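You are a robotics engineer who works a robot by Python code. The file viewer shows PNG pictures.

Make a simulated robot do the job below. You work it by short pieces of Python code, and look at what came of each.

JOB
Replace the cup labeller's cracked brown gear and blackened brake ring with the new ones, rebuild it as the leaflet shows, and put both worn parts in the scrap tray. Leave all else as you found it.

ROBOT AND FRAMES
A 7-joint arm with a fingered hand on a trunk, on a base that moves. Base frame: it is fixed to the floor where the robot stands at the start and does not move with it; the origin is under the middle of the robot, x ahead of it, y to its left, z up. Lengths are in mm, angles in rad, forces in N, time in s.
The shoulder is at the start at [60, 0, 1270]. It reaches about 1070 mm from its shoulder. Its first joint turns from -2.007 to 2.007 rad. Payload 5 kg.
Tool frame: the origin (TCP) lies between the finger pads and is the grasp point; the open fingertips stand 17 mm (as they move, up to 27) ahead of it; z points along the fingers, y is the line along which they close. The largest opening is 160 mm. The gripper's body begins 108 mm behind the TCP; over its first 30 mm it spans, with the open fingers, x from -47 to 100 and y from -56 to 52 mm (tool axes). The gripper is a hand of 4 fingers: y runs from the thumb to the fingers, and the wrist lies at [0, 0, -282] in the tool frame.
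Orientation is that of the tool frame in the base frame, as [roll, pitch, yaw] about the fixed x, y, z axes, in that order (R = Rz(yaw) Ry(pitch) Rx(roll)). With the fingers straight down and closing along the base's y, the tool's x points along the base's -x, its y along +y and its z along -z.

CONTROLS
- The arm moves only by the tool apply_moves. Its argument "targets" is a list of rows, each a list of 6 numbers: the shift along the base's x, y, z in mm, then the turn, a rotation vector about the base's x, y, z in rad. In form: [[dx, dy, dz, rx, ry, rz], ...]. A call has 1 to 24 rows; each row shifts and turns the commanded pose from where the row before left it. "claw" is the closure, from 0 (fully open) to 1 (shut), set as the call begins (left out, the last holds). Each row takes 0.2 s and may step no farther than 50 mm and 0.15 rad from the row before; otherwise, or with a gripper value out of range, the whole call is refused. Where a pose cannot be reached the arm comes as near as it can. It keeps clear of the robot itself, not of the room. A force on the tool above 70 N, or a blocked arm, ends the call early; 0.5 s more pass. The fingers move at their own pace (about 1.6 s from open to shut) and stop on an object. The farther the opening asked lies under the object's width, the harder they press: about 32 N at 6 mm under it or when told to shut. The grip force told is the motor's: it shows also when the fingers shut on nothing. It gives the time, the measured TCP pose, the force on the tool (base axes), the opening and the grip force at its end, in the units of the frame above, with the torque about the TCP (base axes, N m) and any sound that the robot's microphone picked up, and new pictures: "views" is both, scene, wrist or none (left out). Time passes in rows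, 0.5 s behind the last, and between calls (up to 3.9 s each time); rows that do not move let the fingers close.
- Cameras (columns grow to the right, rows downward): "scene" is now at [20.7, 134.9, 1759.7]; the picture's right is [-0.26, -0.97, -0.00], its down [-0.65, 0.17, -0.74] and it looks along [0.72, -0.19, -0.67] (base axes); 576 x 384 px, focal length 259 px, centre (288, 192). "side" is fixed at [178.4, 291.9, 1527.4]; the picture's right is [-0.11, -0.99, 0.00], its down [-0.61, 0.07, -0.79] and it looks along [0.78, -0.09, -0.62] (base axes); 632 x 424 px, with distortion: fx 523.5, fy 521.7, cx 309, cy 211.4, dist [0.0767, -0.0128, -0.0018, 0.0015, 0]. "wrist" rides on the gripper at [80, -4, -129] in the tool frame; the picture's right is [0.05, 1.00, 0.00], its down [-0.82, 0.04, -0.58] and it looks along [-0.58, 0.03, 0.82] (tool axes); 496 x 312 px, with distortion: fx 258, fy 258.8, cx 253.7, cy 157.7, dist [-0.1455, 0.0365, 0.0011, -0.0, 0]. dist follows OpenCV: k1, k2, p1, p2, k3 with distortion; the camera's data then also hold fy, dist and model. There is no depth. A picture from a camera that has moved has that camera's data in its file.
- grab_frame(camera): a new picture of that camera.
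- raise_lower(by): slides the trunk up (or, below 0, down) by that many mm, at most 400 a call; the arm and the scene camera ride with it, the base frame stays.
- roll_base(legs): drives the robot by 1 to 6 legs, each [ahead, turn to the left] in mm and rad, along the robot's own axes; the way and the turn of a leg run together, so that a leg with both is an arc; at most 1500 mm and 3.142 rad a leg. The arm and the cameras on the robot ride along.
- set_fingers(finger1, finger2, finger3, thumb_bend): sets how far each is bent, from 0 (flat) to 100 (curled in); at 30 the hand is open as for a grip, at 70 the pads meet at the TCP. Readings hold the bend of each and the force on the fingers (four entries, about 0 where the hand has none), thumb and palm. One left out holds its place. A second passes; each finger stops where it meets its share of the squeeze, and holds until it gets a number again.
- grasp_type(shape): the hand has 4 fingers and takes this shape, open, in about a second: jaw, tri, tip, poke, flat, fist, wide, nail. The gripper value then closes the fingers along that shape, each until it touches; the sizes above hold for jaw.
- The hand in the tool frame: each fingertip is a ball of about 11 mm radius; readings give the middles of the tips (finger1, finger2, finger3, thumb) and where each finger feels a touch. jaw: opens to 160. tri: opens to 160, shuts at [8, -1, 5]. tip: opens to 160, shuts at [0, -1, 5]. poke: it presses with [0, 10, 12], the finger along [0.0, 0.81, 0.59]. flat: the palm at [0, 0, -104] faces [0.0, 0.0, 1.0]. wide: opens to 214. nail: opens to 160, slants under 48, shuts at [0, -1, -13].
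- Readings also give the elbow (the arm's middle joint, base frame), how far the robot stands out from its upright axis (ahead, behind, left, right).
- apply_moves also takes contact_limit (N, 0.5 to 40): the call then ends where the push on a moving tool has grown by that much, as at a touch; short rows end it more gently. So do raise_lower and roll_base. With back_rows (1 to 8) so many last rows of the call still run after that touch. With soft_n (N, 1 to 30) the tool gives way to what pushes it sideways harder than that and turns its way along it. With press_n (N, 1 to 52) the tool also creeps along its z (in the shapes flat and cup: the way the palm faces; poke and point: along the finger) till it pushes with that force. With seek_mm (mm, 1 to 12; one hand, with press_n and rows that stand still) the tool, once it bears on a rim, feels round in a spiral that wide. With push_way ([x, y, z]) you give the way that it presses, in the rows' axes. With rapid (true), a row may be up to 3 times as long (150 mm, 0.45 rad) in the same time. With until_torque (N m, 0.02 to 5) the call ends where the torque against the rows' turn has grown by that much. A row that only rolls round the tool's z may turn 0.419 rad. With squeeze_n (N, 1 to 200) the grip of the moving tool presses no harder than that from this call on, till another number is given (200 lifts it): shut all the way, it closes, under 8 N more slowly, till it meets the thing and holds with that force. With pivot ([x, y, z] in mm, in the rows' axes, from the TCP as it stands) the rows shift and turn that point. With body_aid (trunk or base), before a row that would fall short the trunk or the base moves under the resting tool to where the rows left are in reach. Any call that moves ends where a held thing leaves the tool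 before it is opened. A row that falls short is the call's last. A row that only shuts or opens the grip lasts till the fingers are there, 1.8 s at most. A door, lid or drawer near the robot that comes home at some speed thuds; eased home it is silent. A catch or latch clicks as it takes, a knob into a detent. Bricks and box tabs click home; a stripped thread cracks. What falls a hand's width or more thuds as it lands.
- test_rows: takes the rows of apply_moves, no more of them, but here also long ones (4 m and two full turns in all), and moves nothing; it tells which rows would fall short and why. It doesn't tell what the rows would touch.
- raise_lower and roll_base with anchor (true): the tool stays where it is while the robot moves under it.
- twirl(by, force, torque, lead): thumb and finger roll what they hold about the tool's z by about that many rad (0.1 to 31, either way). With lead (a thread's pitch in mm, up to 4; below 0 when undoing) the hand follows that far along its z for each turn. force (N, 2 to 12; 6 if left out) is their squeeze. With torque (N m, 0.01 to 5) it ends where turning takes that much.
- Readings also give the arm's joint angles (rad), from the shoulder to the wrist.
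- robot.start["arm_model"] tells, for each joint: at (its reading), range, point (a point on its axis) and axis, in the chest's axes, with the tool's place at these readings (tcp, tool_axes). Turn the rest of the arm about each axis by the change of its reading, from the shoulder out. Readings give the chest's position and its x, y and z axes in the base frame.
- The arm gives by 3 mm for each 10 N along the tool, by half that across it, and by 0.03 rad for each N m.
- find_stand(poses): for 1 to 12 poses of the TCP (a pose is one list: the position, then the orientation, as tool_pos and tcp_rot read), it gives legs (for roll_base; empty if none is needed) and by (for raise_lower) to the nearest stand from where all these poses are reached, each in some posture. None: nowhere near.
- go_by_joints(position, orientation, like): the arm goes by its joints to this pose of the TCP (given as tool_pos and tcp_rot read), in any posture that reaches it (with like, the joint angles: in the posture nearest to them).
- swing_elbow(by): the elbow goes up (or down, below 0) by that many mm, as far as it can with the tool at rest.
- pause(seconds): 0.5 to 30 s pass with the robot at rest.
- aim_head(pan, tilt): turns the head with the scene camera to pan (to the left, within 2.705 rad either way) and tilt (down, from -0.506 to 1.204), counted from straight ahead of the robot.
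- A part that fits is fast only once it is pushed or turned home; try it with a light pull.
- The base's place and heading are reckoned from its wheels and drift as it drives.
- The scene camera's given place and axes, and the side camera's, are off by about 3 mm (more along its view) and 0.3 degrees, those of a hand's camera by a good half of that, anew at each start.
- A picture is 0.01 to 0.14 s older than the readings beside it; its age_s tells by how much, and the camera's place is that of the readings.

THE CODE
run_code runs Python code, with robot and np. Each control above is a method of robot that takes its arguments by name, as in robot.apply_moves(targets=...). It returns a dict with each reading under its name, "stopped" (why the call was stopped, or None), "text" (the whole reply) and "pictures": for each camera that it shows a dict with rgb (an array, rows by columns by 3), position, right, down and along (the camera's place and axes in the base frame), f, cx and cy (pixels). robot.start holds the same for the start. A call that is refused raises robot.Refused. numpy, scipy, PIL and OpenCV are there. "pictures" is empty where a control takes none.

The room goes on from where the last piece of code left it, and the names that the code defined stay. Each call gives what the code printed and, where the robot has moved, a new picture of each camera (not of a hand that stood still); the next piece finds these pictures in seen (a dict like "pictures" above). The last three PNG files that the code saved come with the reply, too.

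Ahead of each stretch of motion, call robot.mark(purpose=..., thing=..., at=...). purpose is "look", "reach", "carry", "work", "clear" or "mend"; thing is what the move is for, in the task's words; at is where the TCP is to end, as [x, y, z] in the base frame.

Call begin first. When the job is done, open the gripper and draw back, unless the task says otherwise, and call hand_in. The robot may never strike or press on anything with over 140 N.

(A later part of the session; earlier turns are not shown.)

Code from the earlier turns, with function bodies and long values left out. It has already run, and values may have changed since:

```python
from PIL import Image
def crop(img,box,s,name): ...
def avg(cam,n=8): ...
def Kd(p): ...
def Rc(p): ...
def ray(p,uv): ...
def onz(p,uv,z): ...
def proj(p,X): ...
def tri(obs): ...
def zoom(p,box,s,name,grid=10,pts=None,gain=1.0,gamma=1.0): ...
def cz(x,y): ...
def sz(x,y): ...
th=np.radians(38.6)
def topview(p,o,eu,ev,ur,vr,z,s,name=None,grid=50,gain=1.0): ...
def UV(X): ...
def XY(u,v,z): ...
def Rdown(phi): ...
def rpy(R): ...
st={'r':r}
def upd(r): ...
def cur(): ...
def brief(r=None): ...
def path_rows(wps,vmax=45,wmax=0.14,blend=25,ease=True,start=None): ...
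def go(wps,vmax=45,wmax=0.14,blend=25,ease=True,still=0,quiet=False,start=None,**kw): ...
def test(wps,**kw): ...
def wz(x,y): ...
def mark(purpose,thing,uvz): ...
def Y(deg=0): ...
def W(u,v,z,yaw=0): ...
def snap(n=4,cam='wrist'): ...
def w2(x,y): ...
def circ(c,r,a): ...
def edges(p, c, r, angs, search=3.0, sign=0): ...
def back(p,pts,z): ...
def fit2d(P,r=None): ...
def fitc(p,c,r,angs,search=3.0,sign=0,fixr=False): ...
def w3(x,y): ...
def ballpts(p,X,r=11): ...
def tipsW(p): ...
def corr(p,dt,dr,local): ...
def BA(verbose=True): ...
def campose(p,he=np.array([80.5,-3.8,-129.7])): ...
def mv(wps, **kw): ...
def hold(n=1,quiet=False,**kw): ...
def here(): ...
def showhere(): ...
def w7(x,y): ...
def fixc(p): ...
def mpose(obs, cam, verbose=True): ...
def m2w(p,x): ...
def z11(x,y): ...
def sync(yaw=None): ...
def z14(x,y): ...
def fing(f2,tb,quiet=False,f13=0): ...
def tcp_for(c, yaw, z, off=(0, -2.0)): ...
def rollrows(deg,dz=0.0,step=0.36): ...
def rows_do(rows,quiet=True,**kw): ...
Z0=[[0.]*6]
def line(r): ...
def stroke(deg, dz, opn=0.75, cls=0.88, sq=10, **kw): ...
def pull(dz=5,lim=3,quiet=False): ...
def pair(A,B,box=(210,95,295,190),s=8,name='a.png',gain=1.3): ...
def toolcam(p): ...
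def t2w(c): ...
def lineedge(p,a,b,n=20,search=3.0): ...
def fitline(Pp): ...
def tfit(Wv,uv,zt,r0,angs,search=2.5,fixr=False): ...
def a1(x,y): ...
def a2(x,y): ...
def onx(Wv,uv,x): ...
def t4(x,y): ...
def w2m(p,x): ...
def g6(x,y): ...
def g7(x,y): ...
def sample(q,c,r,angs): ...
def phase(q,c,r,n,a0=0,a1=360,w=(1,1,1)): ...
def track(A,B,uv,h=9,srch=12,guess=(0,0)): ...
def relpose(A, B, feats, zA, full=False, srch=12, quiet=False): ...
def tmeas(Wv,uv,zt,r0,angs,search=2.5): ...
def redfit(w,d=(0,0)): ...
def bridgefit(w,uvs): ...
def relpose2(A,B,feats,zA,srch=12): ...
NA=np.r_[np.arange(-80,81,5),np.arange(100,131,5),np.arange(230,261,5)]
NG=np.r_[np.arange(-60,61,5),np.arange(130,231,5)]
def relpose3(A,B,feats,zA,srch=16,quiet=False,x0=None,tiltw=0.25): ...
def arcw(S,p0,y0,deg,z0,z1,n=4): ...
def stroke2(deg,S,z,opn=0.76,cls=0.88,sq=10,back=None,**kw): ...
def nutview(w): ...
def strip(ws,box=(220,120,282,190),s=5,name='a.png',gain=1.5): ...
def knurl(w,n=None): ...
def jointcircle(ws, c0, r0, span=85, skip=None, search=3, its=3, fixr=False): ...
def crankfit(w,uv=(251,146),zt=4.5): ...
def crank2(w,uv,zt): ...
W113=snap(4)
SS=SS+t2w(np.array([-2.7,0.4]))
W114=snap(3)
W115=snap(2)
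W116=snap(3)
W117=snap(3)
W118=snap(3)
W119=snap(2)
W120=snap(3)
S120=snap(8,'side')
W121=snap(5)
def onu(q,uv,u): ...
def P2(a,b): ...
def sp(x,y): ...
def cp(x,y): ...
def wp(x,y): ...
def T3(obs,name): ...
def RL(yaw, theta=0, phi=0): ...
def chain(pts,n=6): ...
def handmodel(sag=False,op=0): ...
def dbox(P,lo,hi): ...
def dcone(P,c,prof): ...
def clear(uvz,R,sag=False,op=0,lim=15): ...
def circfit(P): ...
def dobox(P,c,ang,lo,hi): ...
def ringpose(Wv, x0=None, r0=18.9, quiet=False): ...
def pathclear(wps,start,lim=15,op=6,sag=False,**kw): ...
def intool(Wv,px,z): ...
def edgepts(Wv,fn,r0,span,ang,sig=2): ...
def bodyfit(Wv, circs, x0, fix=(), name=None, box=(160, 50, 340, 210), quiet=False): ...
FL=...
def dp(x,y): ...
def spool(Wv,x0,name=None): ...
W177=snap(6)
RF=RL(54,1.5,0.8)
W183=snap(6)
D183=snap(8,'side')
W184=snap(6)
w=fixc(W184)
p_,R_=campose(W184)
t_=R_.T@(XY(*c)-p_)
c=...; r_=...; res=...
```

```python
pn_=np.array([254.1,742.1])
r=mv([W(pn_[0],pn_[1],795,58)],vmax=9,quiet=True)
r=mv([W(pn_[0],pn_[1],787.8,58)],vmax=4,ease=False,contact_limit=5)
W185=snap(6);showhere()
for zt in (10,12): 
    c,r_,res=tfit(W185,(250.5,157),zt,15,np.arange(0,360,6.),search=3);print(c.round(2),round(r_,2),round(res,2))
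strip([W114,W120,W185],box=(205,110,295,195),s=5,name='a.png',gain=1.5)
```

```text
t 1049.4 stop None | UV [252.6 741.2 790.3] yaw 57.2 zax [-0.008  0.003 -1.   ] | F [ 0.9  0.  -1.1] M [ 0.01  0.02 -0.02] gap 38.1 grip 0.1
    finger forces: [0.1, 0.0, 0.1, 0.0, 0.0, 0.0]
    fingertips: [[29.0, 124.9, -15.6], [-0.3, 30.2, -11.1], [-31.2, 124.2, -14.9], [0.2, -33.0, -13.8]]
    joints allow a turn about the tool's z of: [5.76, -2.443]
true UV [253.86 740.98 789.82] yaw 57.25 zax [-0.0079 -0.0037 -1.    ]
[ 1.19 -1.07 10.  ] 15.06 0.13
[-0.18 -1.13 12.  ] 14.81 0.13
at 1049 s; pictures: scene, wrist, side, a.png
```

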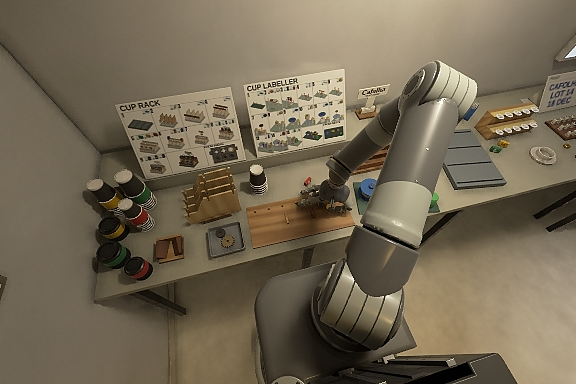

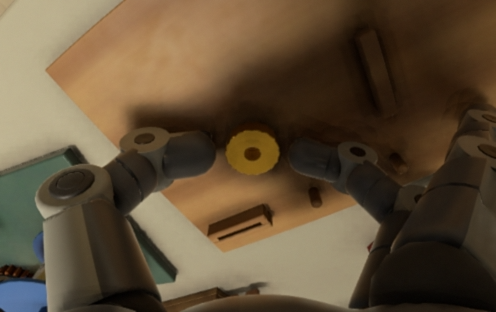

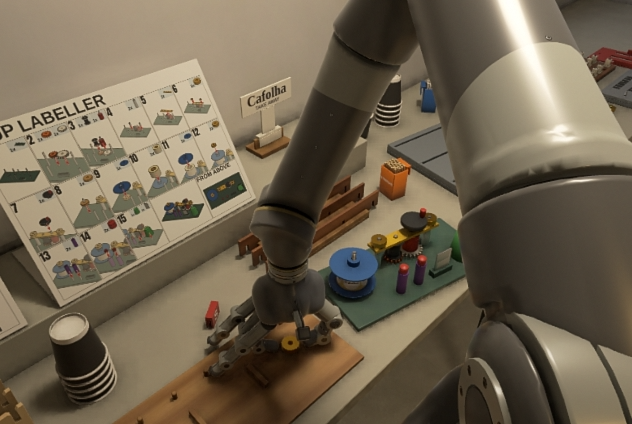

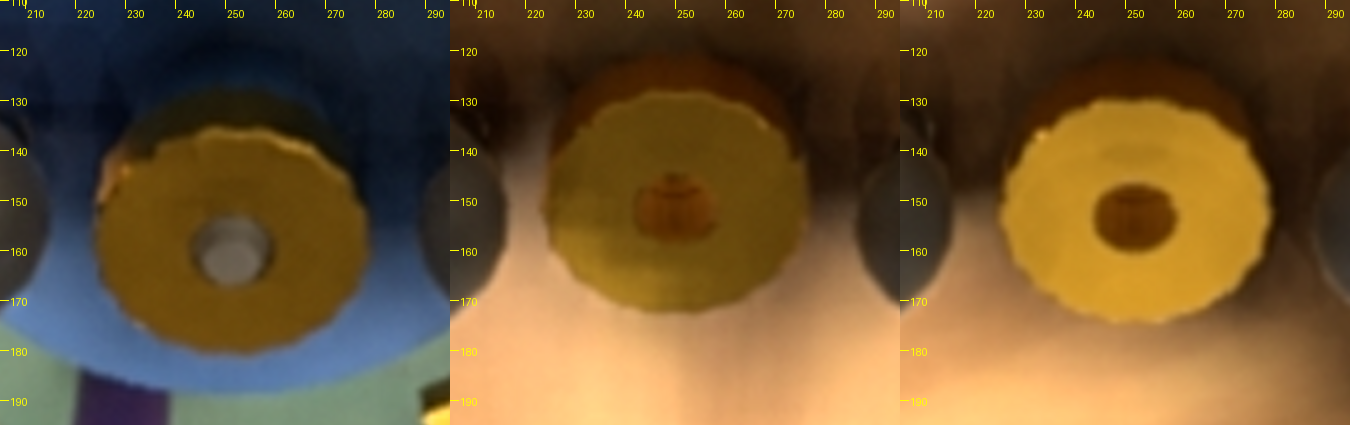

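```python
d=XY(-0.7,-0.3,-1.2)
r=rows_do([[float(d[0]),float(d[1]),float(d[2]),0,0,0]]+Z0*2,claw=0.88,squeeze_n=10,quiet=False)
mark('carry','spool nut',(437,766,863))
pf=UV(st['cmd'][0])[:2]
r=mv([W(pf[0],pf[1],822,58)],vmax=11,ease=True)
W186=snap(6);showhere()
for zt in (10,12): 
    c,r_,res=tfit(W186,(250.5,155),zt,15,NG,search=3);print(c.round(2),round(r_,2),round(res,2))
strip([W118,W185,W186],box=(205,110,295,195),s=5,name='a.png',gain=1.5)
```

```text
t 1050.5 stop None | UV [252.  739.  788.6] yaw 57.2 zax [-0.008  0.003 -1.   ] | F [-0.1 -0.3  0. ] M [-0.02 -0.02 -0.02] gap 26.1 grip 10.1
    mean force: [0.05, 0.4, 0.33]
    finger forces: [0.1, 2.5, 0.0, 0.0, 2.7, 0.1]
    fingertips: [[30.3, 124.0, -14.2], [-0.4, 21.7, -12.1], [-29.9, 123.7, -14.3], [0.2, -26.9, -14.1]]
    touch: [-, [-0.2, 13.2, -12.4], -, [-0.2, -15.8, -14.0]]
    joints allow a turn about the tool's z of: [5.76, -2.443]
t 1051.9 stop None | UV [251.8 740.9 823.2] yaw 57.3 zax [-0.007  0.002 -1.   ] | F [-0.1 -0.4  0. ] M [-0.01 -0.04  0.01] gap 23.4 grip 9.5
    finger forces: [0.1, 7.8, 0.0, 0.0, 7.9, 0.0]
    fingertips: [[30.8, 99.1, 3.5], [-0.2, 21.7, -12.5], [-30.4, 97.1, 4.5], [0.8, -26.3, -14.6]]
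    touch: [-, [-0.5, 13.5, -12.0], -, [-0.1, -16.3, -14.5]]
    joints allow a turn about the tool's z of: [5.76, -2.443]
true UV [253.08 740.91 822.58] yaw 57.22 zax [-0.0069 -0.005  -1.    ]
[ 3.29 -2.48 10.  ] 14.99 0.18
[ 1.9  -2.51 12.  ] 14.75 0.19
at 1052 s; pictures: scene, wrist, side, a.png
```

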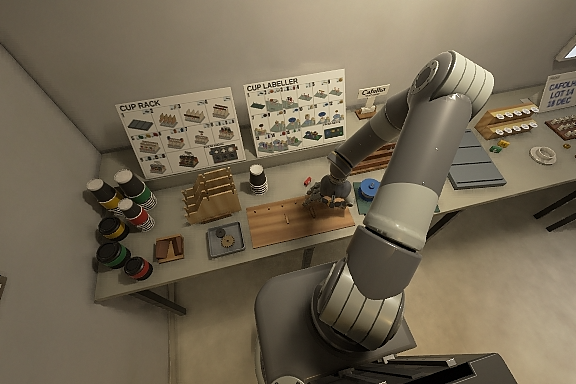

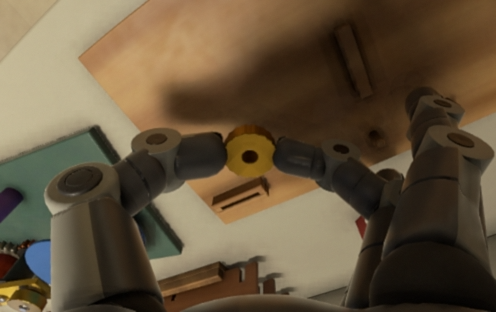

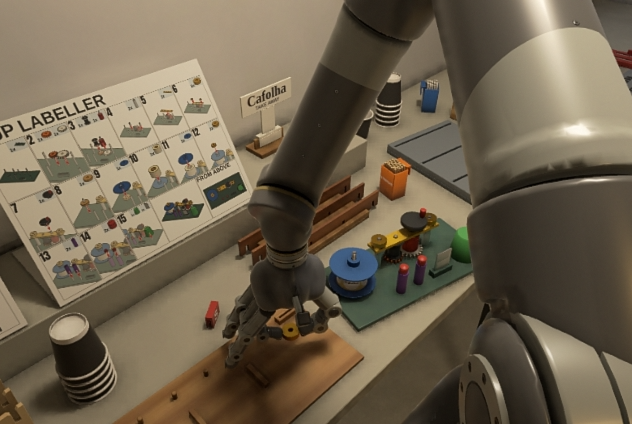

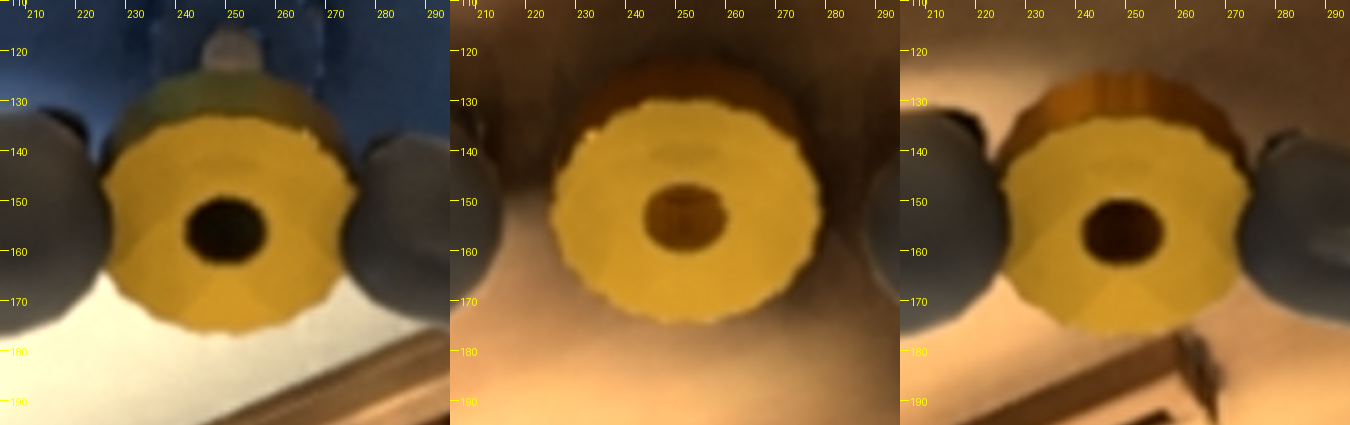

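```python
r=mv([W(290,746,890,58),W(437.3,766,898,58),W(437.3,766,879,58)],vmax=38,blend=12)
W187=snap(6);showhere()
a=Image.fromarray(W117['rgb']).resize((992,624),Image.LANCZOS);b=Image.fromarray(W187['rgb']).resize((992,624),Image.LANCZOS)
im=Image.new('RGB',(992,1248));im.paste(a,(0,0));im.paste(b,(0,624));im.save('a.png')
strip([W116,W117,W187,W118],box=(215,100,285,195),s=5,name='b.png',gain=1.5)
```

```text
t 1054.0 stop None | UV [437.7 762.9 881.2] yaw 57.2 zax [-0.01   0.006 -1.   ] | F [ 0.3  0.  -0.3] M [0.03 0.   0.02] gap 23.4 grip 9.6
    finger forces: [0.1, 7.8, 0.0, 0.0, 7.7, 0.1]
    fingertips: [[29.9, 98.0, 3.9], [-0.2, 21.7, -12.5], [-30.3, 94.3, 4.4], [0.8, -26.3, -14.6]]
    touch: [-, [-0.1, 12.9, -12.1], -, [-0.5, -17.1, -14.4]]
    joints allow a turn about the tool's z of: [5.934, -1.745]
true UV [438.75 764.31 880.18] yaw 57.17 zax [-0.0089 -0.0053 -0.9999]
at 1054 s; pictures: scene, wrist, side, a.png, b.png
```

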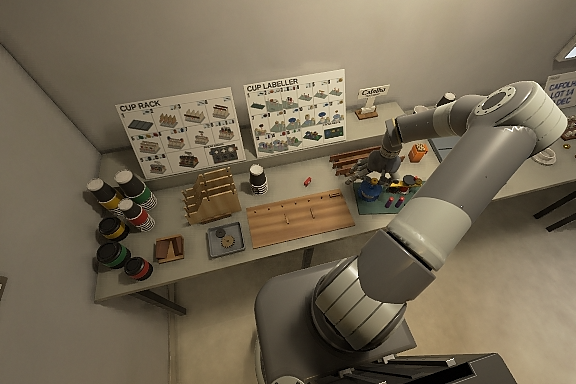

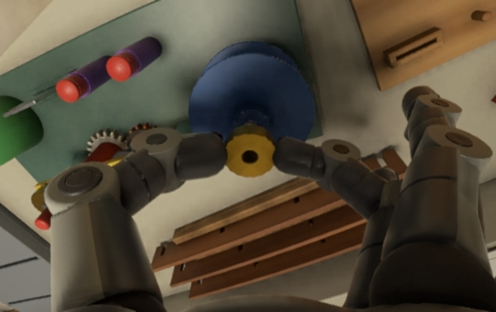

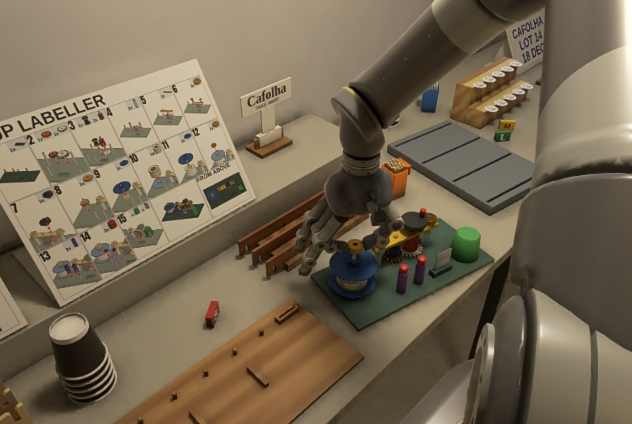

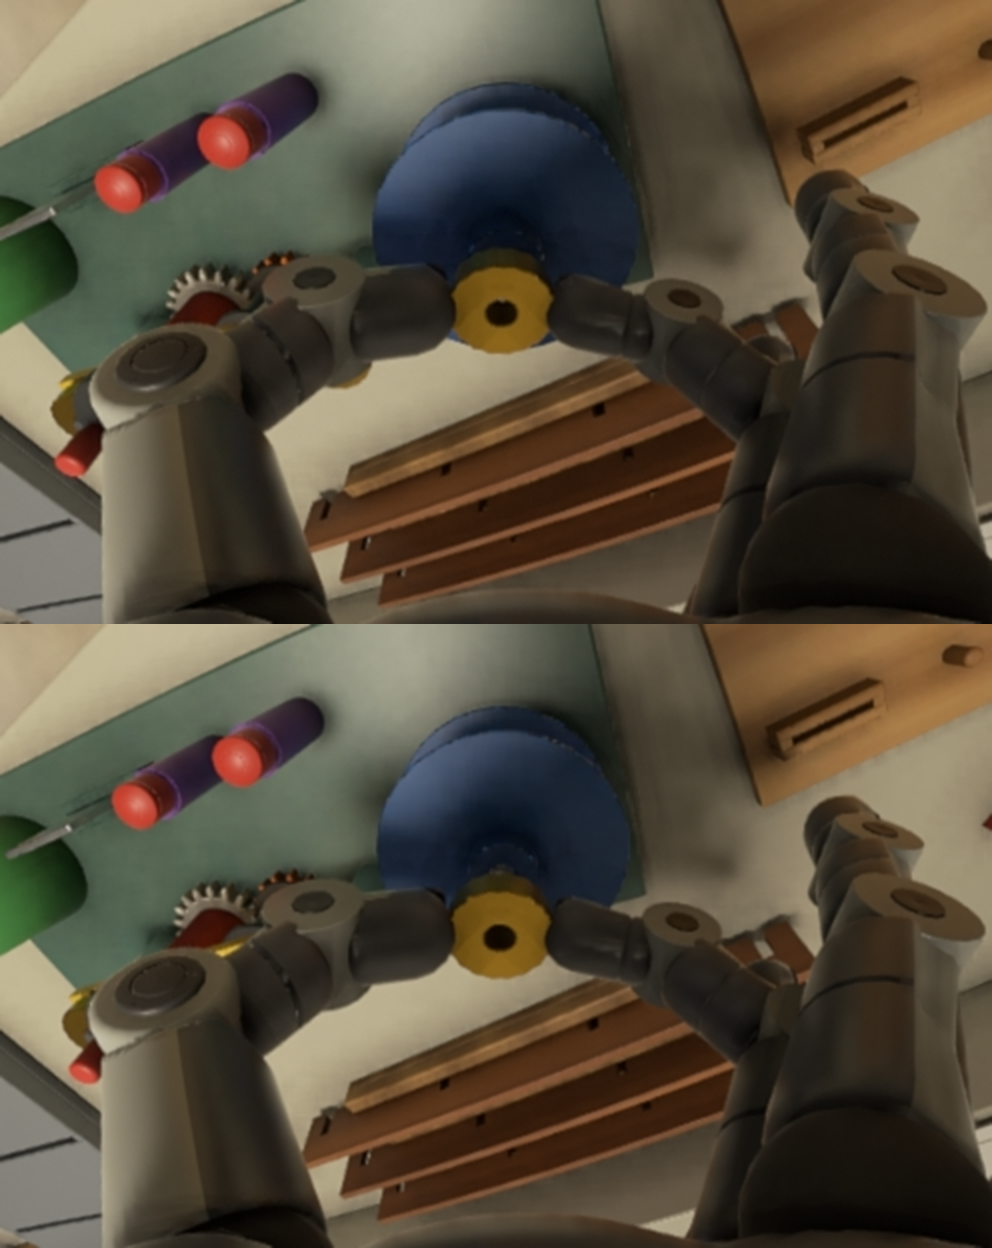

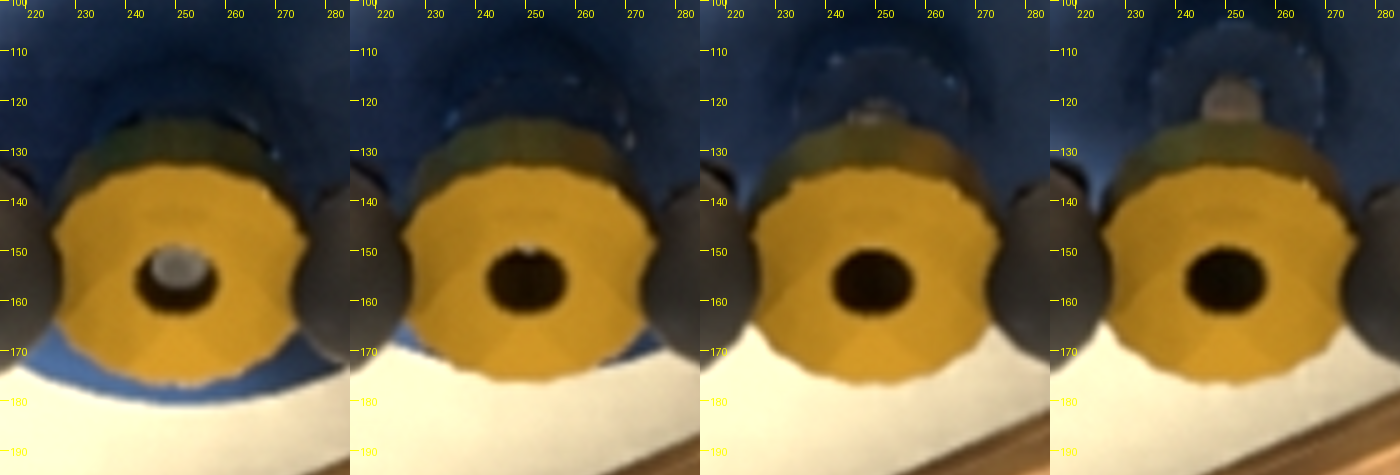

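```python
F7=[(112,70,852,12),(59.5,94,852,12),(102,138,800,8),(222,234,812,7),(163,254,815,8),(183,272,815,7),(299,205,812,6),(20,108,835,9),(151,44,795,9),(241,252,815,6),(314,226,815,6),(36,231,890,9)]
T=relpose3(W117,W187,F7,869.7,x0=[0,0,-10,0,0,0])
n7,r_,res=tfit(W117,(250.5,156),10,15,NG,search=3);nn,r2_,res=tfit(W187,(250,156),10,15,NG,search=3)
print('nut then',n7.round(2),round(r_,2),'nut now',nn.round(2),round(r2_,2))
tb=T(np.array([n7[0],n7[1],2.0]));print('stud in tool-UV now',tb.round(2));d=tb[:2]-nn[:2];print('move',d.round(2),t2w(d).round(2))
T2=relpose3(W116,W187,[(a,b,c,h) for (a,b,c,h) in [(108,71,852,12),(54,96,852,12),(100,141,800,8),(222,239,812,7),(162,259,815,8),(300,210,812,6),(150,45,795,9),(30,238,890,9)]],864.1,x0=[0,0,-16,0,0,0])
n6,r_,res=tfit(W116,(250.5,156),10,15,NG,search=3);tb=T2(np.array([n6[0],n6[1],6.0]));print(n6.round(2),tb.round(2),t2w(tb[:2]-nn[:2]).round(2))
```

```text
shift [ 1.35  0.71 -8.47] rot [-14.1  -2.3  -7.3] res [0.1 1.2 0.7 0.2 0.2 0.6 0.3 1.  0.6 0.1 0.4 1.2] score [0.99 0.99 0.89 0.99 0.99 0.97 0.99 0.9  0.99 0.99 0.98 0.82]
nut then [ 3.05 -1.91 10.  ] 14.96 nut now [ 3.3  -2.58 10.  ] 14.92
stud in tool-UV now [ 4.38 -1.19 -6.44]
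move [1.08 1.39] [-0.6   1.65]
shift [  1.41  -0.46 -16.97] rot [ -6.  -11.3   0.1] res [0.2 0.2 0.5 0.2 0.6 0.1 0.3 1.7] score [0.97 0.99 0.93 0.99 0.97 0.99 0.99 0.67]
[ 3.24 -1.91 10.  ] [  4.59  -2.34 -10.92] [0.48 1.22]
at 1054 s; pictures: none, as the robot has not moved
```

```python
mark('work','spool nut',(437,766.5,855.5))
r=mv([W(437.2,767.3,876,58),W(437.2,767.3,861.5,58)],vmax=2.5,blend=0,ease=False,contact_limit=3)
W188=snap(6);showhere()
strip([W116,W187,W188],box=(215,100,285,195),s=6,name='b.png',gain=1.5)
```

```text
t 1055.9 stop None | UV [436.6 766.1 863.3] yaw 57.2 zax [-0.008  0.004 -1.   ] | F [0.  0.4 0.8] M [ 0.02  0.02 -0.03] gap 23.3 grip 10.3
    finger forces: [0.1, 8.2, 0.0, 0.1, 8.8, 0.0]
    fingertips: [[29.9, 98.0, 3.9], [-0.2, 21.7, -12.5], [-30.3, 94.3, 4.4], [0.8, -26.3, -14.6]]
    touch: [-, [-0.4, 13.3, -12.8], -, [0.3, -16.4, -14.0]]
    joints allow a turn about the tool's z of: [5.934, -1.745]
true UV [438.31 765.7  863.44] yaw 57.12 zax [-0.0082 -0.0048 -1.    ]
at 1056 s; pictures: scene, wrist, side, b.png
```

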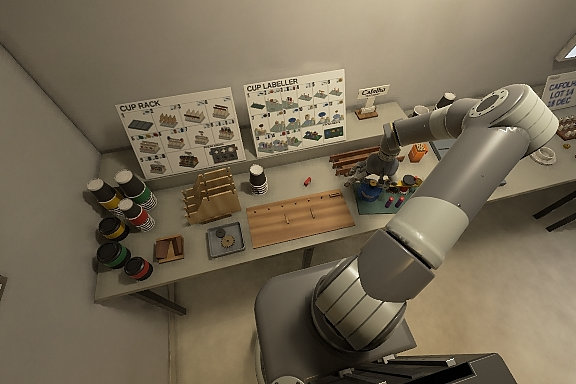

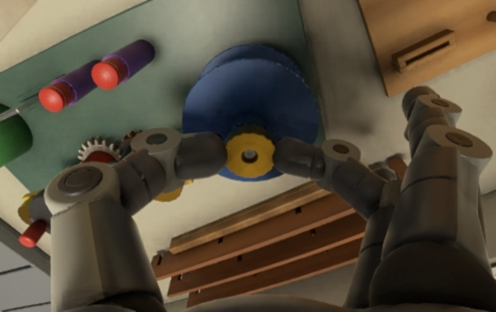

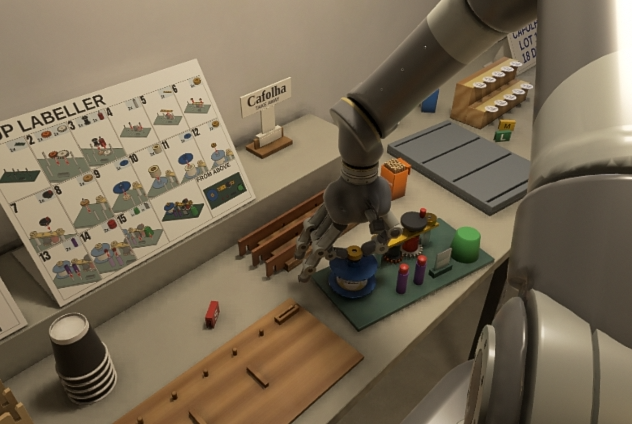

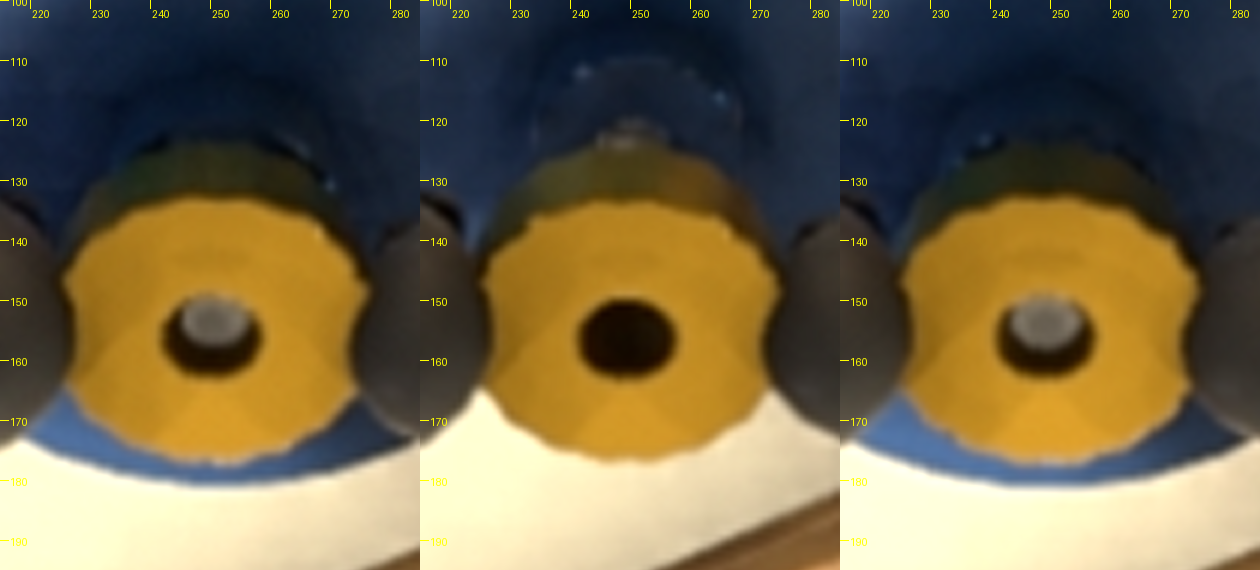

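```python
S_=np.array([438.4,767.2])
wps=[W(437.2,767.3,860.7,58)]+arcw(S_,np.array([437.2,767.3]),58,-102,860.7,860.0,n=4)
r=mv(wps,vmax=10,wmax=0.145,blend=0,ease=False,until_torque=0.2)
W189=snap(6);showhere()
strip([W188,W189],box=(215,100,285,195),s=7,name='b.png',gain=1.5)
```

```text
t 1058.8 stop None | UV [437.9 767.5 862.3] yaw -45.1 zax [ 0.003  0.011 -1.   ] | F [ 2.4 -0.5  3.4] M [0.06 0.03 0.01] gap 23.7 grip 10.5
    finger forces: [0.0, 10.0, 0.0, 0.1, 9.0, 0.0]
    fingertips: [[29.9, 98.0, 3.9], [-0.2, 21.7, -12.5], [-30.3, 94.3, 4.4], [0.1, -26.5, -15.4]]
    touch: [-, [0.0, 13.2, -11.9], -, [-0.6, -15.6, -13.6]]
    joints allow a turn about the tool's z of: [4.189, -3.491]
true UV [437.62 768.58 862.18] yaw -45.17 zax [-0.0083  0.0117 -0.9999]
at 1059 s; pictures: scene, wrist, side, b.png
```

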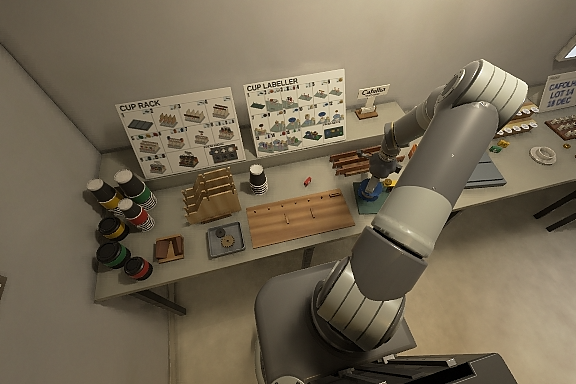

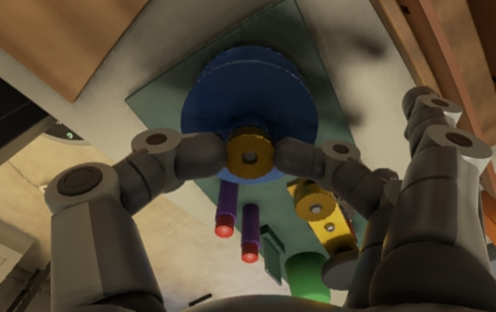

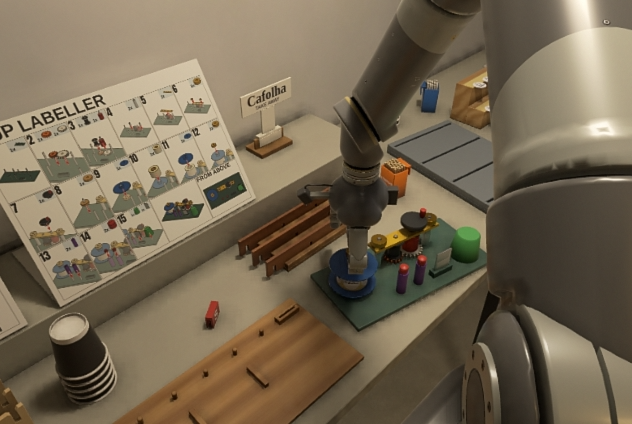

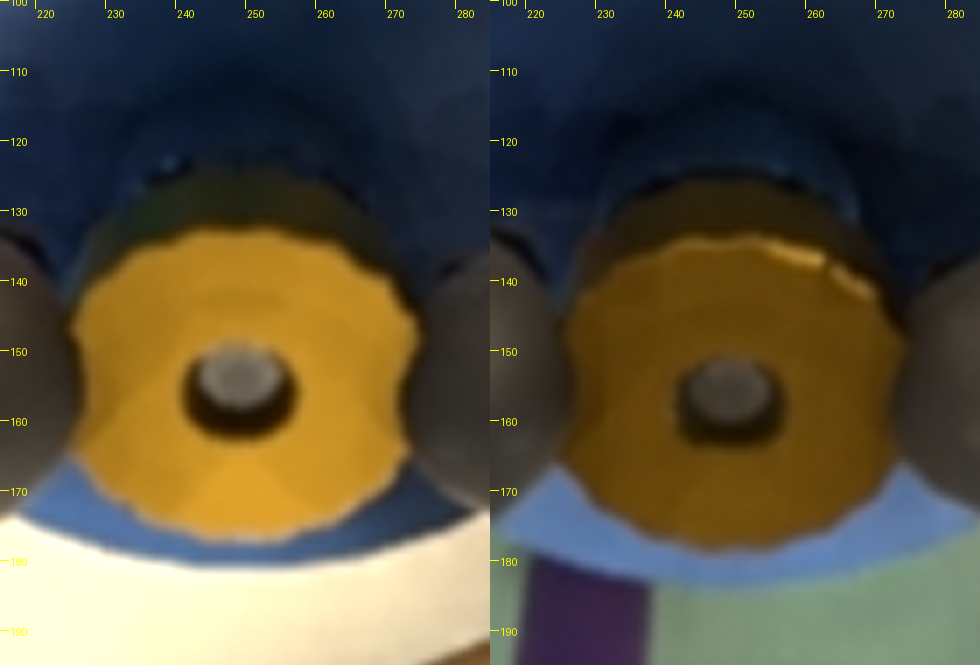

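```python
print(UV(st['cmd'][0]))
S_=np.array([438.0,766.8]);zc=859.5
p,R=st['cmd'];d=XY(S_[0],S_[1],zc)-p
r=rows_do(Z0+rollrows(102)+[[float(d[0]),float(d[1]),float(d[2]),0,0,0]],claw=0.76,quiet=False)
W190=snap(6);showhere()
for zt in (10,12,14):
    c,r_,res=tfit(W190,(250.5,157),zt,15,np.arange(0,360,6.),search=3);print(c.round(2),round(r_,2),round(res,2))
strip([W188,W189,W190],box=(215,100,285,195),s=6,name='b.png',gain=1.5)
```

```text
[438.74730879 768.35298595 860.        ]
t 1062.5 stop None | UV [436.7 765.5 860.4] yaw 57.3 zax [-0.005 -0.001 -1.   ] | F [-0.1 -0.4  0.2] M [ 0.05  0.01 -0.01] gap 38.2 grip 0.0
    finger forces: [0.1, 0.0, 0.1, 0.1, 0.1, 0.1]
    fingertips: [[30.6, 123.6, -12.7], [0.2, 29.9, -11.8], [-30.2, 124.1, -14.1], [-0.2, -32.3, -14.5]]
    joints allow a turn about the tool's z of: [5.934, -1.745]
true UV [437.12 764.48 859.17] yaw 57.13 zax [-0.0035 -0.0056 -1.    ]
[ 5.52 -2.62 10.  ] 15.74 0.11
[ 4.1  -2.66 12.  ] 15.49 0.11
[ 2.68 -2.7  14.  ] 15.23 0.11
at 1063 s; pictures: scene, wrist, side, b.png
```

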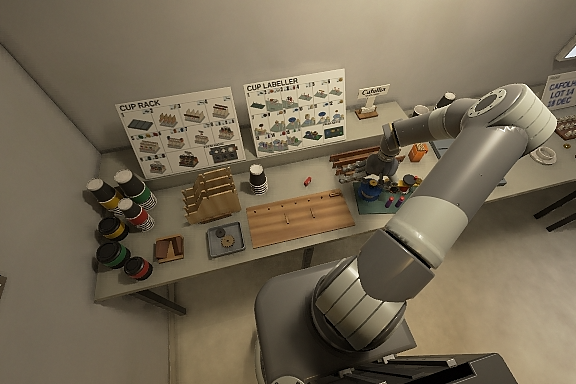

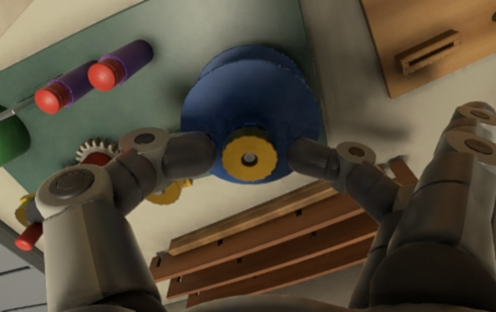

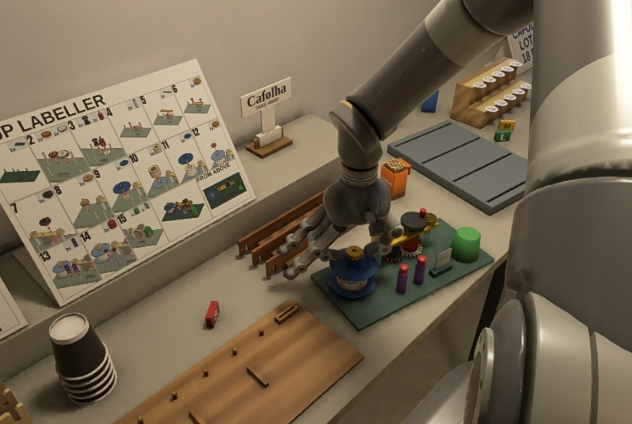

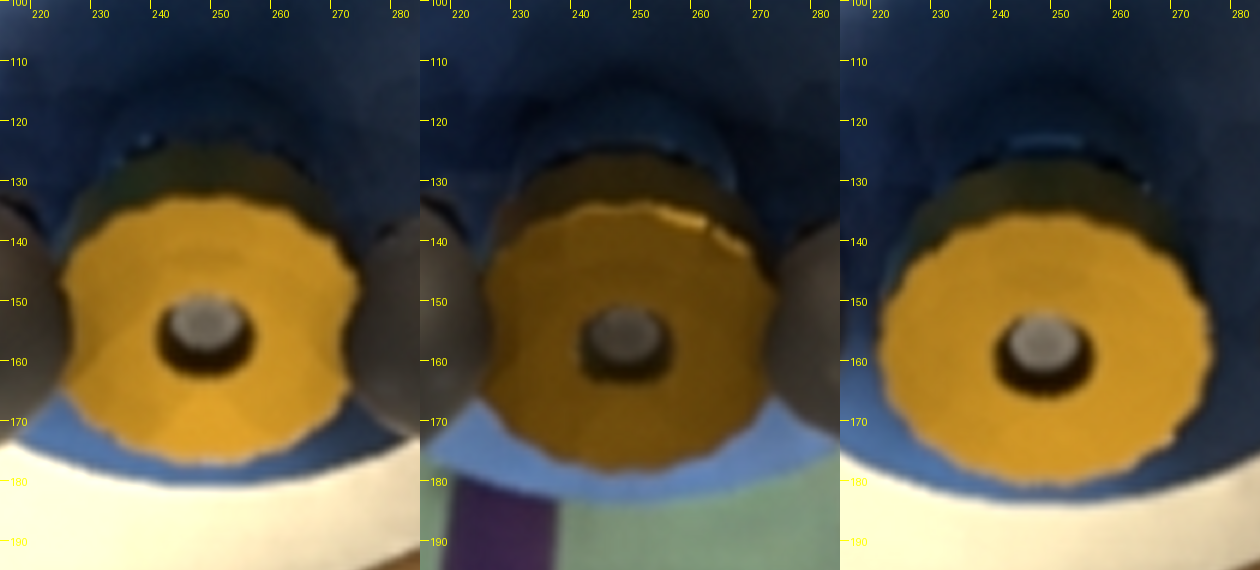

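```python
S_=np.array([438.5,766.5])
d=XY(0.5,-0.3,0)
r=rows_do([[float(d[0]),float(d[1]),0,0,0,0]]+rollrows(-102),claw=0.88,squeeze_n=10,until_torque=0.2);line(r)
NS=[snap(4)]
for i in range(2):
    if r['stopped']: break
    zc-=0.33
    r=stroke2(-102,S_,zc,until_torque=0.2);NS.append(snap(4))
strip([W189]+NS,box=(215,110,285,195),s=5,name='b.png',gain=1.8)
```

```text
t 1065.0 UV [437.3 766.4 860.5] F [1.5 2.2 0.7] Mz 0.03 gap 24.0 touch [None, [0.6, 13.5, -11.5], None, [-1.1, -15.7, -13.7]] []
  t 1070.0 UV [438.3 766.9 860.9] F [2.7 4.1 0.2] Mz 0.0 gap 23.5 touch [None, [0.1, 13.6, -11.7], None, [-0.9, -14.4, -13.2]] []
  t 1075.9 UV [438.  766.3 859.2] F [2.9 1.8 0.3] Mz 0.06 gap 24.5 touch [None, [-0.6, 13.6, -11.8], None, [-1.9, -16.1, -14.5]] []
at 1076 s; pictures: scene, wrist, side, b.png
```

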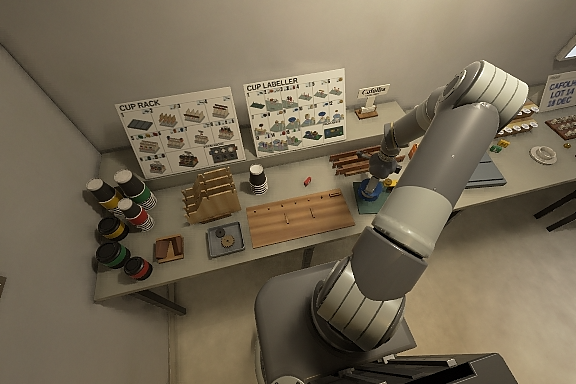

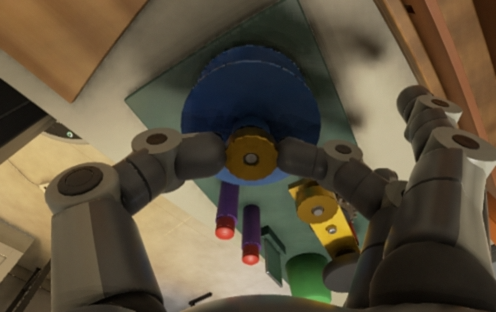

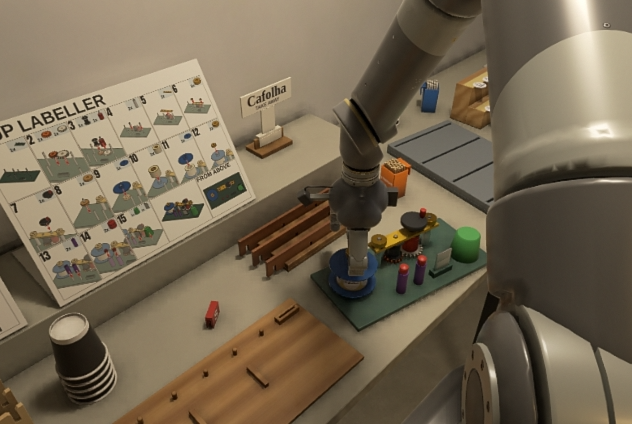

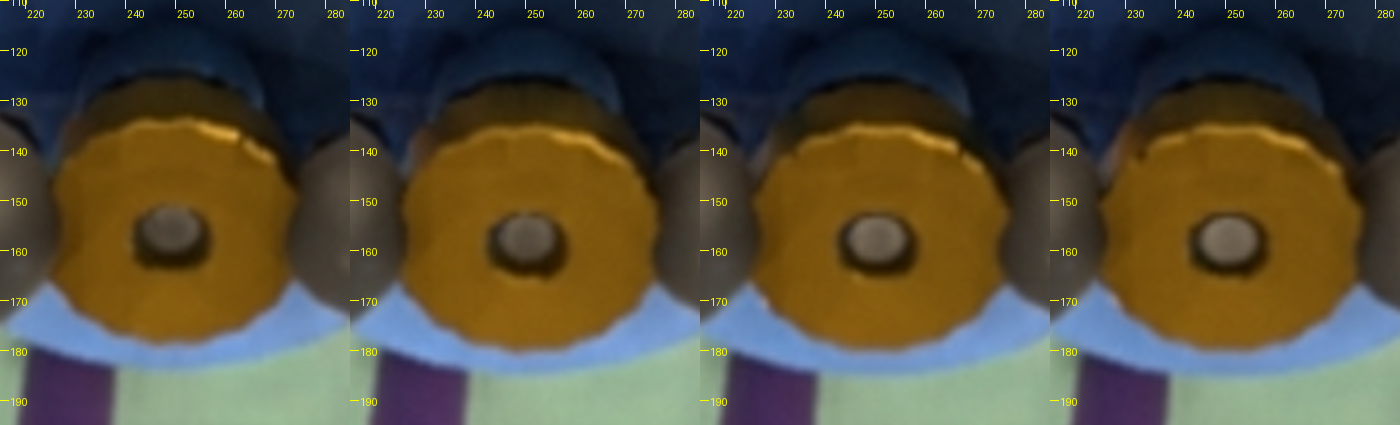

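```python
S_=np.array([439.0,767.0])
for i in range(6):
    zc-=0.36
    r=stroke2(-102,S_,zc,until_torque=0.2);NS.append(snap(4))
    if r['stopped'] or abs(r['moment'][2])>0.1: break
print(zc)
strip([NS[3],NS[-3],NS[-1],W115],box=(215,110,285,195),s=5,name='b.png',gain=1.8)
```

```text
t 1081.4 UV [438.8 766.5 860. ] F [1.8 1.4 0.2] Mz 0.02 gap 23.8 touch [None, [-1.0, 13.6, -11.9], None, [0.8, -16.0, -13.9]] []
  t 1086.3 UV [438.7 765.7 858.5] F [2.2 1.3 0.1] Mz 0.02 gap 23.1 touch [None, [-1.0, 14.1, -11.9], None, [0.3, -14.6, -13.8]] []
  t 1091.5 UV [438.9 767.5 859.4] F [2.9 2.3 0. ] Mz 0.06 gap 23.5 touch [None, [0.1, 12.0, -11.8], None, [-0.5, -15.7, -14.0]] []
  t 1097.0 UV [439.9 766.4 859.1] F [ 0.7  1.6 -0.2] Mz 0.0 gap 24.0 touch [None, [1.3, 13.8, -11.6], None, [-1.3, -16.1, -14.3]] []
  t 1102.3 UV [439.  765.8 858.8] F [ 1.9 -0.1  0.8] Mz 0.02 gap 24.2 touch [None, [-2.0, 14.1, -13.1], None, [1.7, -16.0, -13.9]] []
  t 1107.4 UV [439.1 765.5 857.6] F [ 0.7 -0.6  0.4] Mz 0.06 gap 23.2 touch [None, [0.7, 15.2, -12.3], None, [-0.6, -15.2, -14.9]] []
856.6799999999998
at 1107 s; pictures: scene, wrist, side, b.png
```

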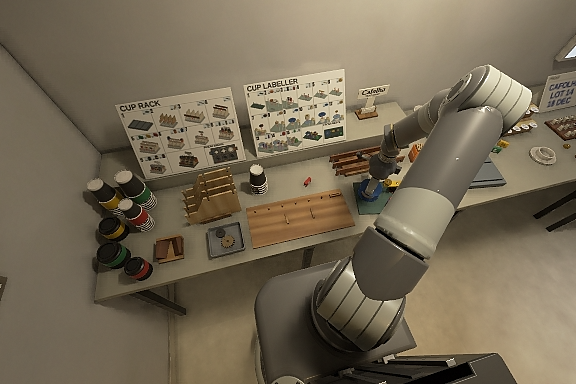

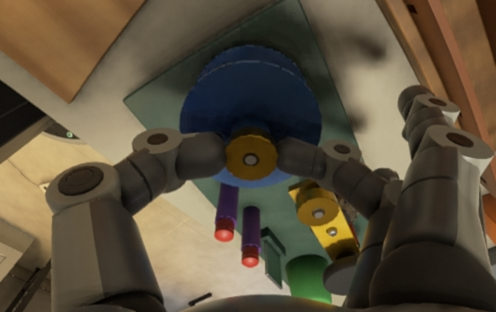

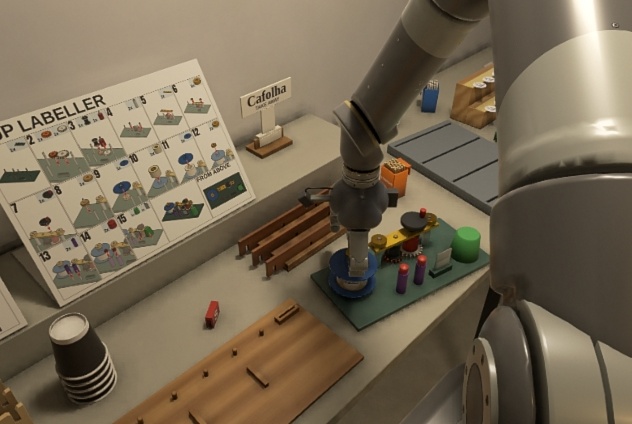

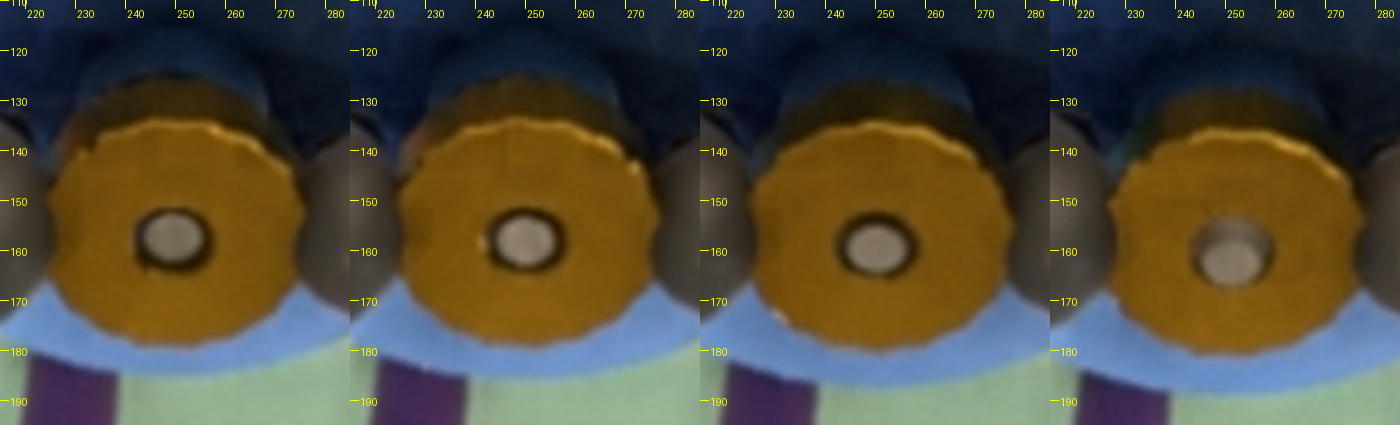

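```python
for i in range(7):
    zc=max(zc-0.36,854.6)
    firm=i>=2
    r=stroke2(-102,S_,zc,cls=0.93 if firm else 0.88,sq=20 if firm else 10,until_torque=0.2);NS.append(snap(4))
    if r['stopped'] or abs(r['moment'][2])>0.09: break
print(i,zc);showhere()
strip([NS[-3],NS[-2],NS[-1],W115],box=(215,110,285,195),s=5,name='b.png',gain=1.8)
```

```text
t 1112.5 UV [438.6 766.6 857.5] F [1.9 2.1 0.1] Mz 0.04 gap 24.5 touch [None, [1.0, 14.0, -11.7], None, [-2.0, -16.1, -14.2]] []
  t 1117.9 UV [438.4 765.7 857. ] F [ 2.3 -0.   0.1] Mz 0.04 gap 24.4 touch [None, [-0.6, 14.0, -12.2], None, [2.2, -16.0, -13.6]] []
  t 1123.0 UV [438.3 766.8 855.9] F [ 1.7  1.8 -0.8] Mz 0.03 gap 22.6 touch [None, [0.5, 12.8, -11.9], None, [-0.1, -16.5, -14.6]] []
  t 1128.3 UV [438.4 765.6 855.4] F [ 2.9 -0.5  0.1] Mz 0.02 gap 23.5 touch [None, [0.2, 13.9, -12.0], None, [-0.2, -16.0, -14.3]] []
  t 1133.5 UV [439.2 766.7 855.4] F [ 2.  -1.2  0. ] Mz 0.05 gap 23.0 touch [None, [-1.1, 13.6, -12.4], None, [0.9, -15.8, -13.9]] []
t 1139.2 stop stopped in row 7: the torque grew by the amount asked; the commanded pose is now the measured one | UV [439.9 766.5 855.5] yaw -44.3 zax [ 0.003  0.009 -1.   ] | F [ 1.8 -1.   0.3] M [0.05 0.03 0.26] gap 22.3 grip 19.4
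    finger forces: [0.0, 19.5, 0.0, 0.0, 20.7, 0.0]
    fingertips: [[29.5, 93.9, 5.0], [0.7, 20.9, -11.4], [-29.8, 94.0, 4.0], [0.1, -25.7, -14.7]]
    touch: [-, [0.2, 13.0, -11.5], -, [2.4, -15.8, -14.3]]
    joints allow a turn about the tool's z of: [4.189, -3.491]
    stopped in row 7: the torque grew by the amount asked; the commanded pose is now the measured one
  t 1139.2 UV [439.9 766.5 855.5] F [ 1.8 -1.   0.3] Mz 0.26 gap 22.3 touch [None, [0.2, 13.0, -11.5], None, [2.4, -15.8, -14.3]] []
5 854.6
true UV [439.13 765.68 854.64] yaw -44.21 zax [-0.0062  0.0093 -0.9999]
at 1139 s; pictures: scene, wrist, side, b.png
```

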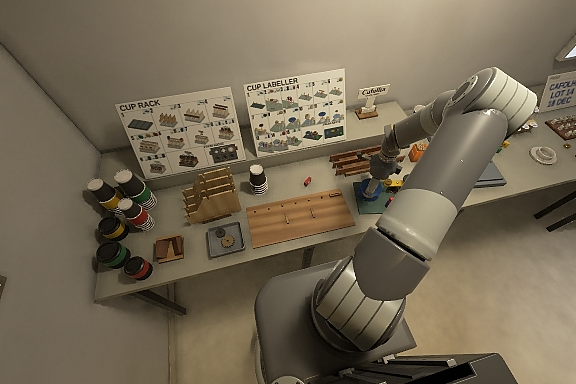

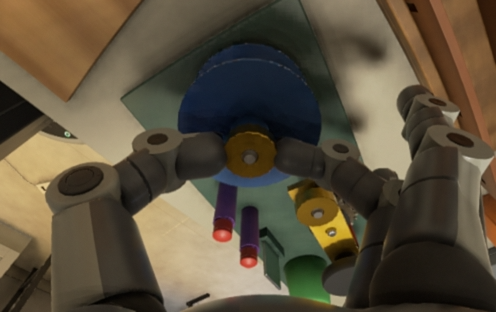

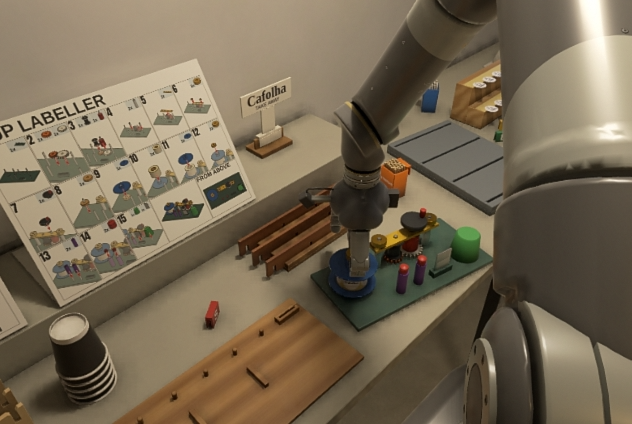

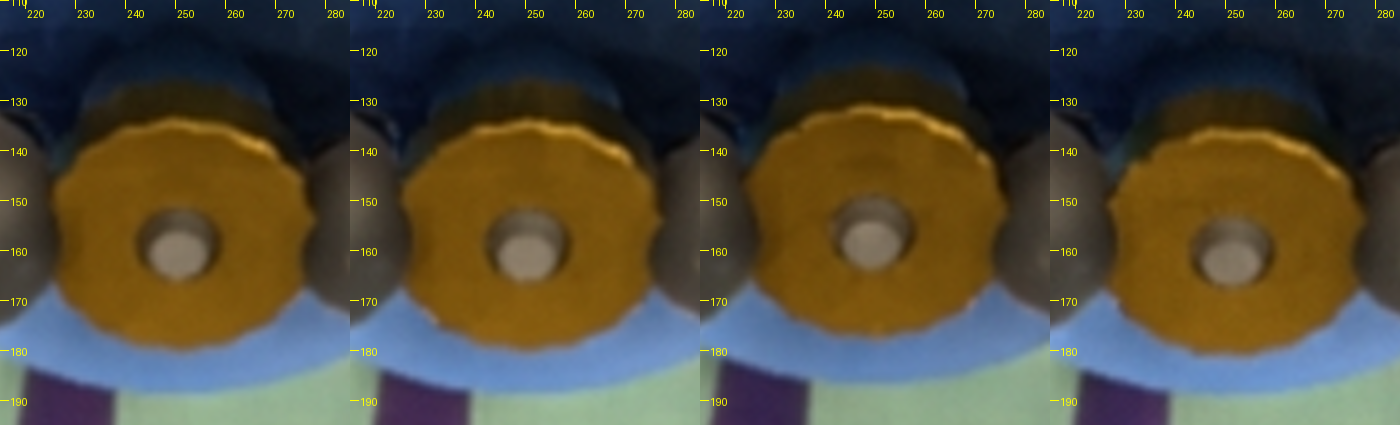

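```python
st['cmd']=cur()
mark('clear','spool nut',(200,640,1010))
r=hold(2,claw=0.75,quiet=True)
W191=snap(6)
p0=UV(st['cmd'][0])
r=mv([W(p0[0],p0[1],960,-35)],vmax=35)
W192=snap(8)
pair(W114,W191,(215,110,285,195),8,'a.png',gain=1.8)
Image.fromarray(W192['rgb']).resize((1488,936),Image.LANCZOS).save('b.png')
```

```text
t 1142.2 stop None | UV [439.6 767.3 961.2] yaw -35.3 zax [-0.001 -0.002 -1.   ] | F [ 0.3  0.5 -0.3] M [0. 0. 0.] gap 39.5 grip 0.0
    finger forces: [0.1, 0.0, 0.0, 0.0, 0.0, 0.1]
    fingertips: [[30.5, 124.5, -15.3], [-0.1, 30.7, -12.8], [-30.4, 124.3, -15.2], [0.4, -32.9, -14.0]]
    joints allow a turn about the tool's z of: [4.712, -3.316]
at 1142 s; pictures: scene, wrist, side, a.png, b.png
```

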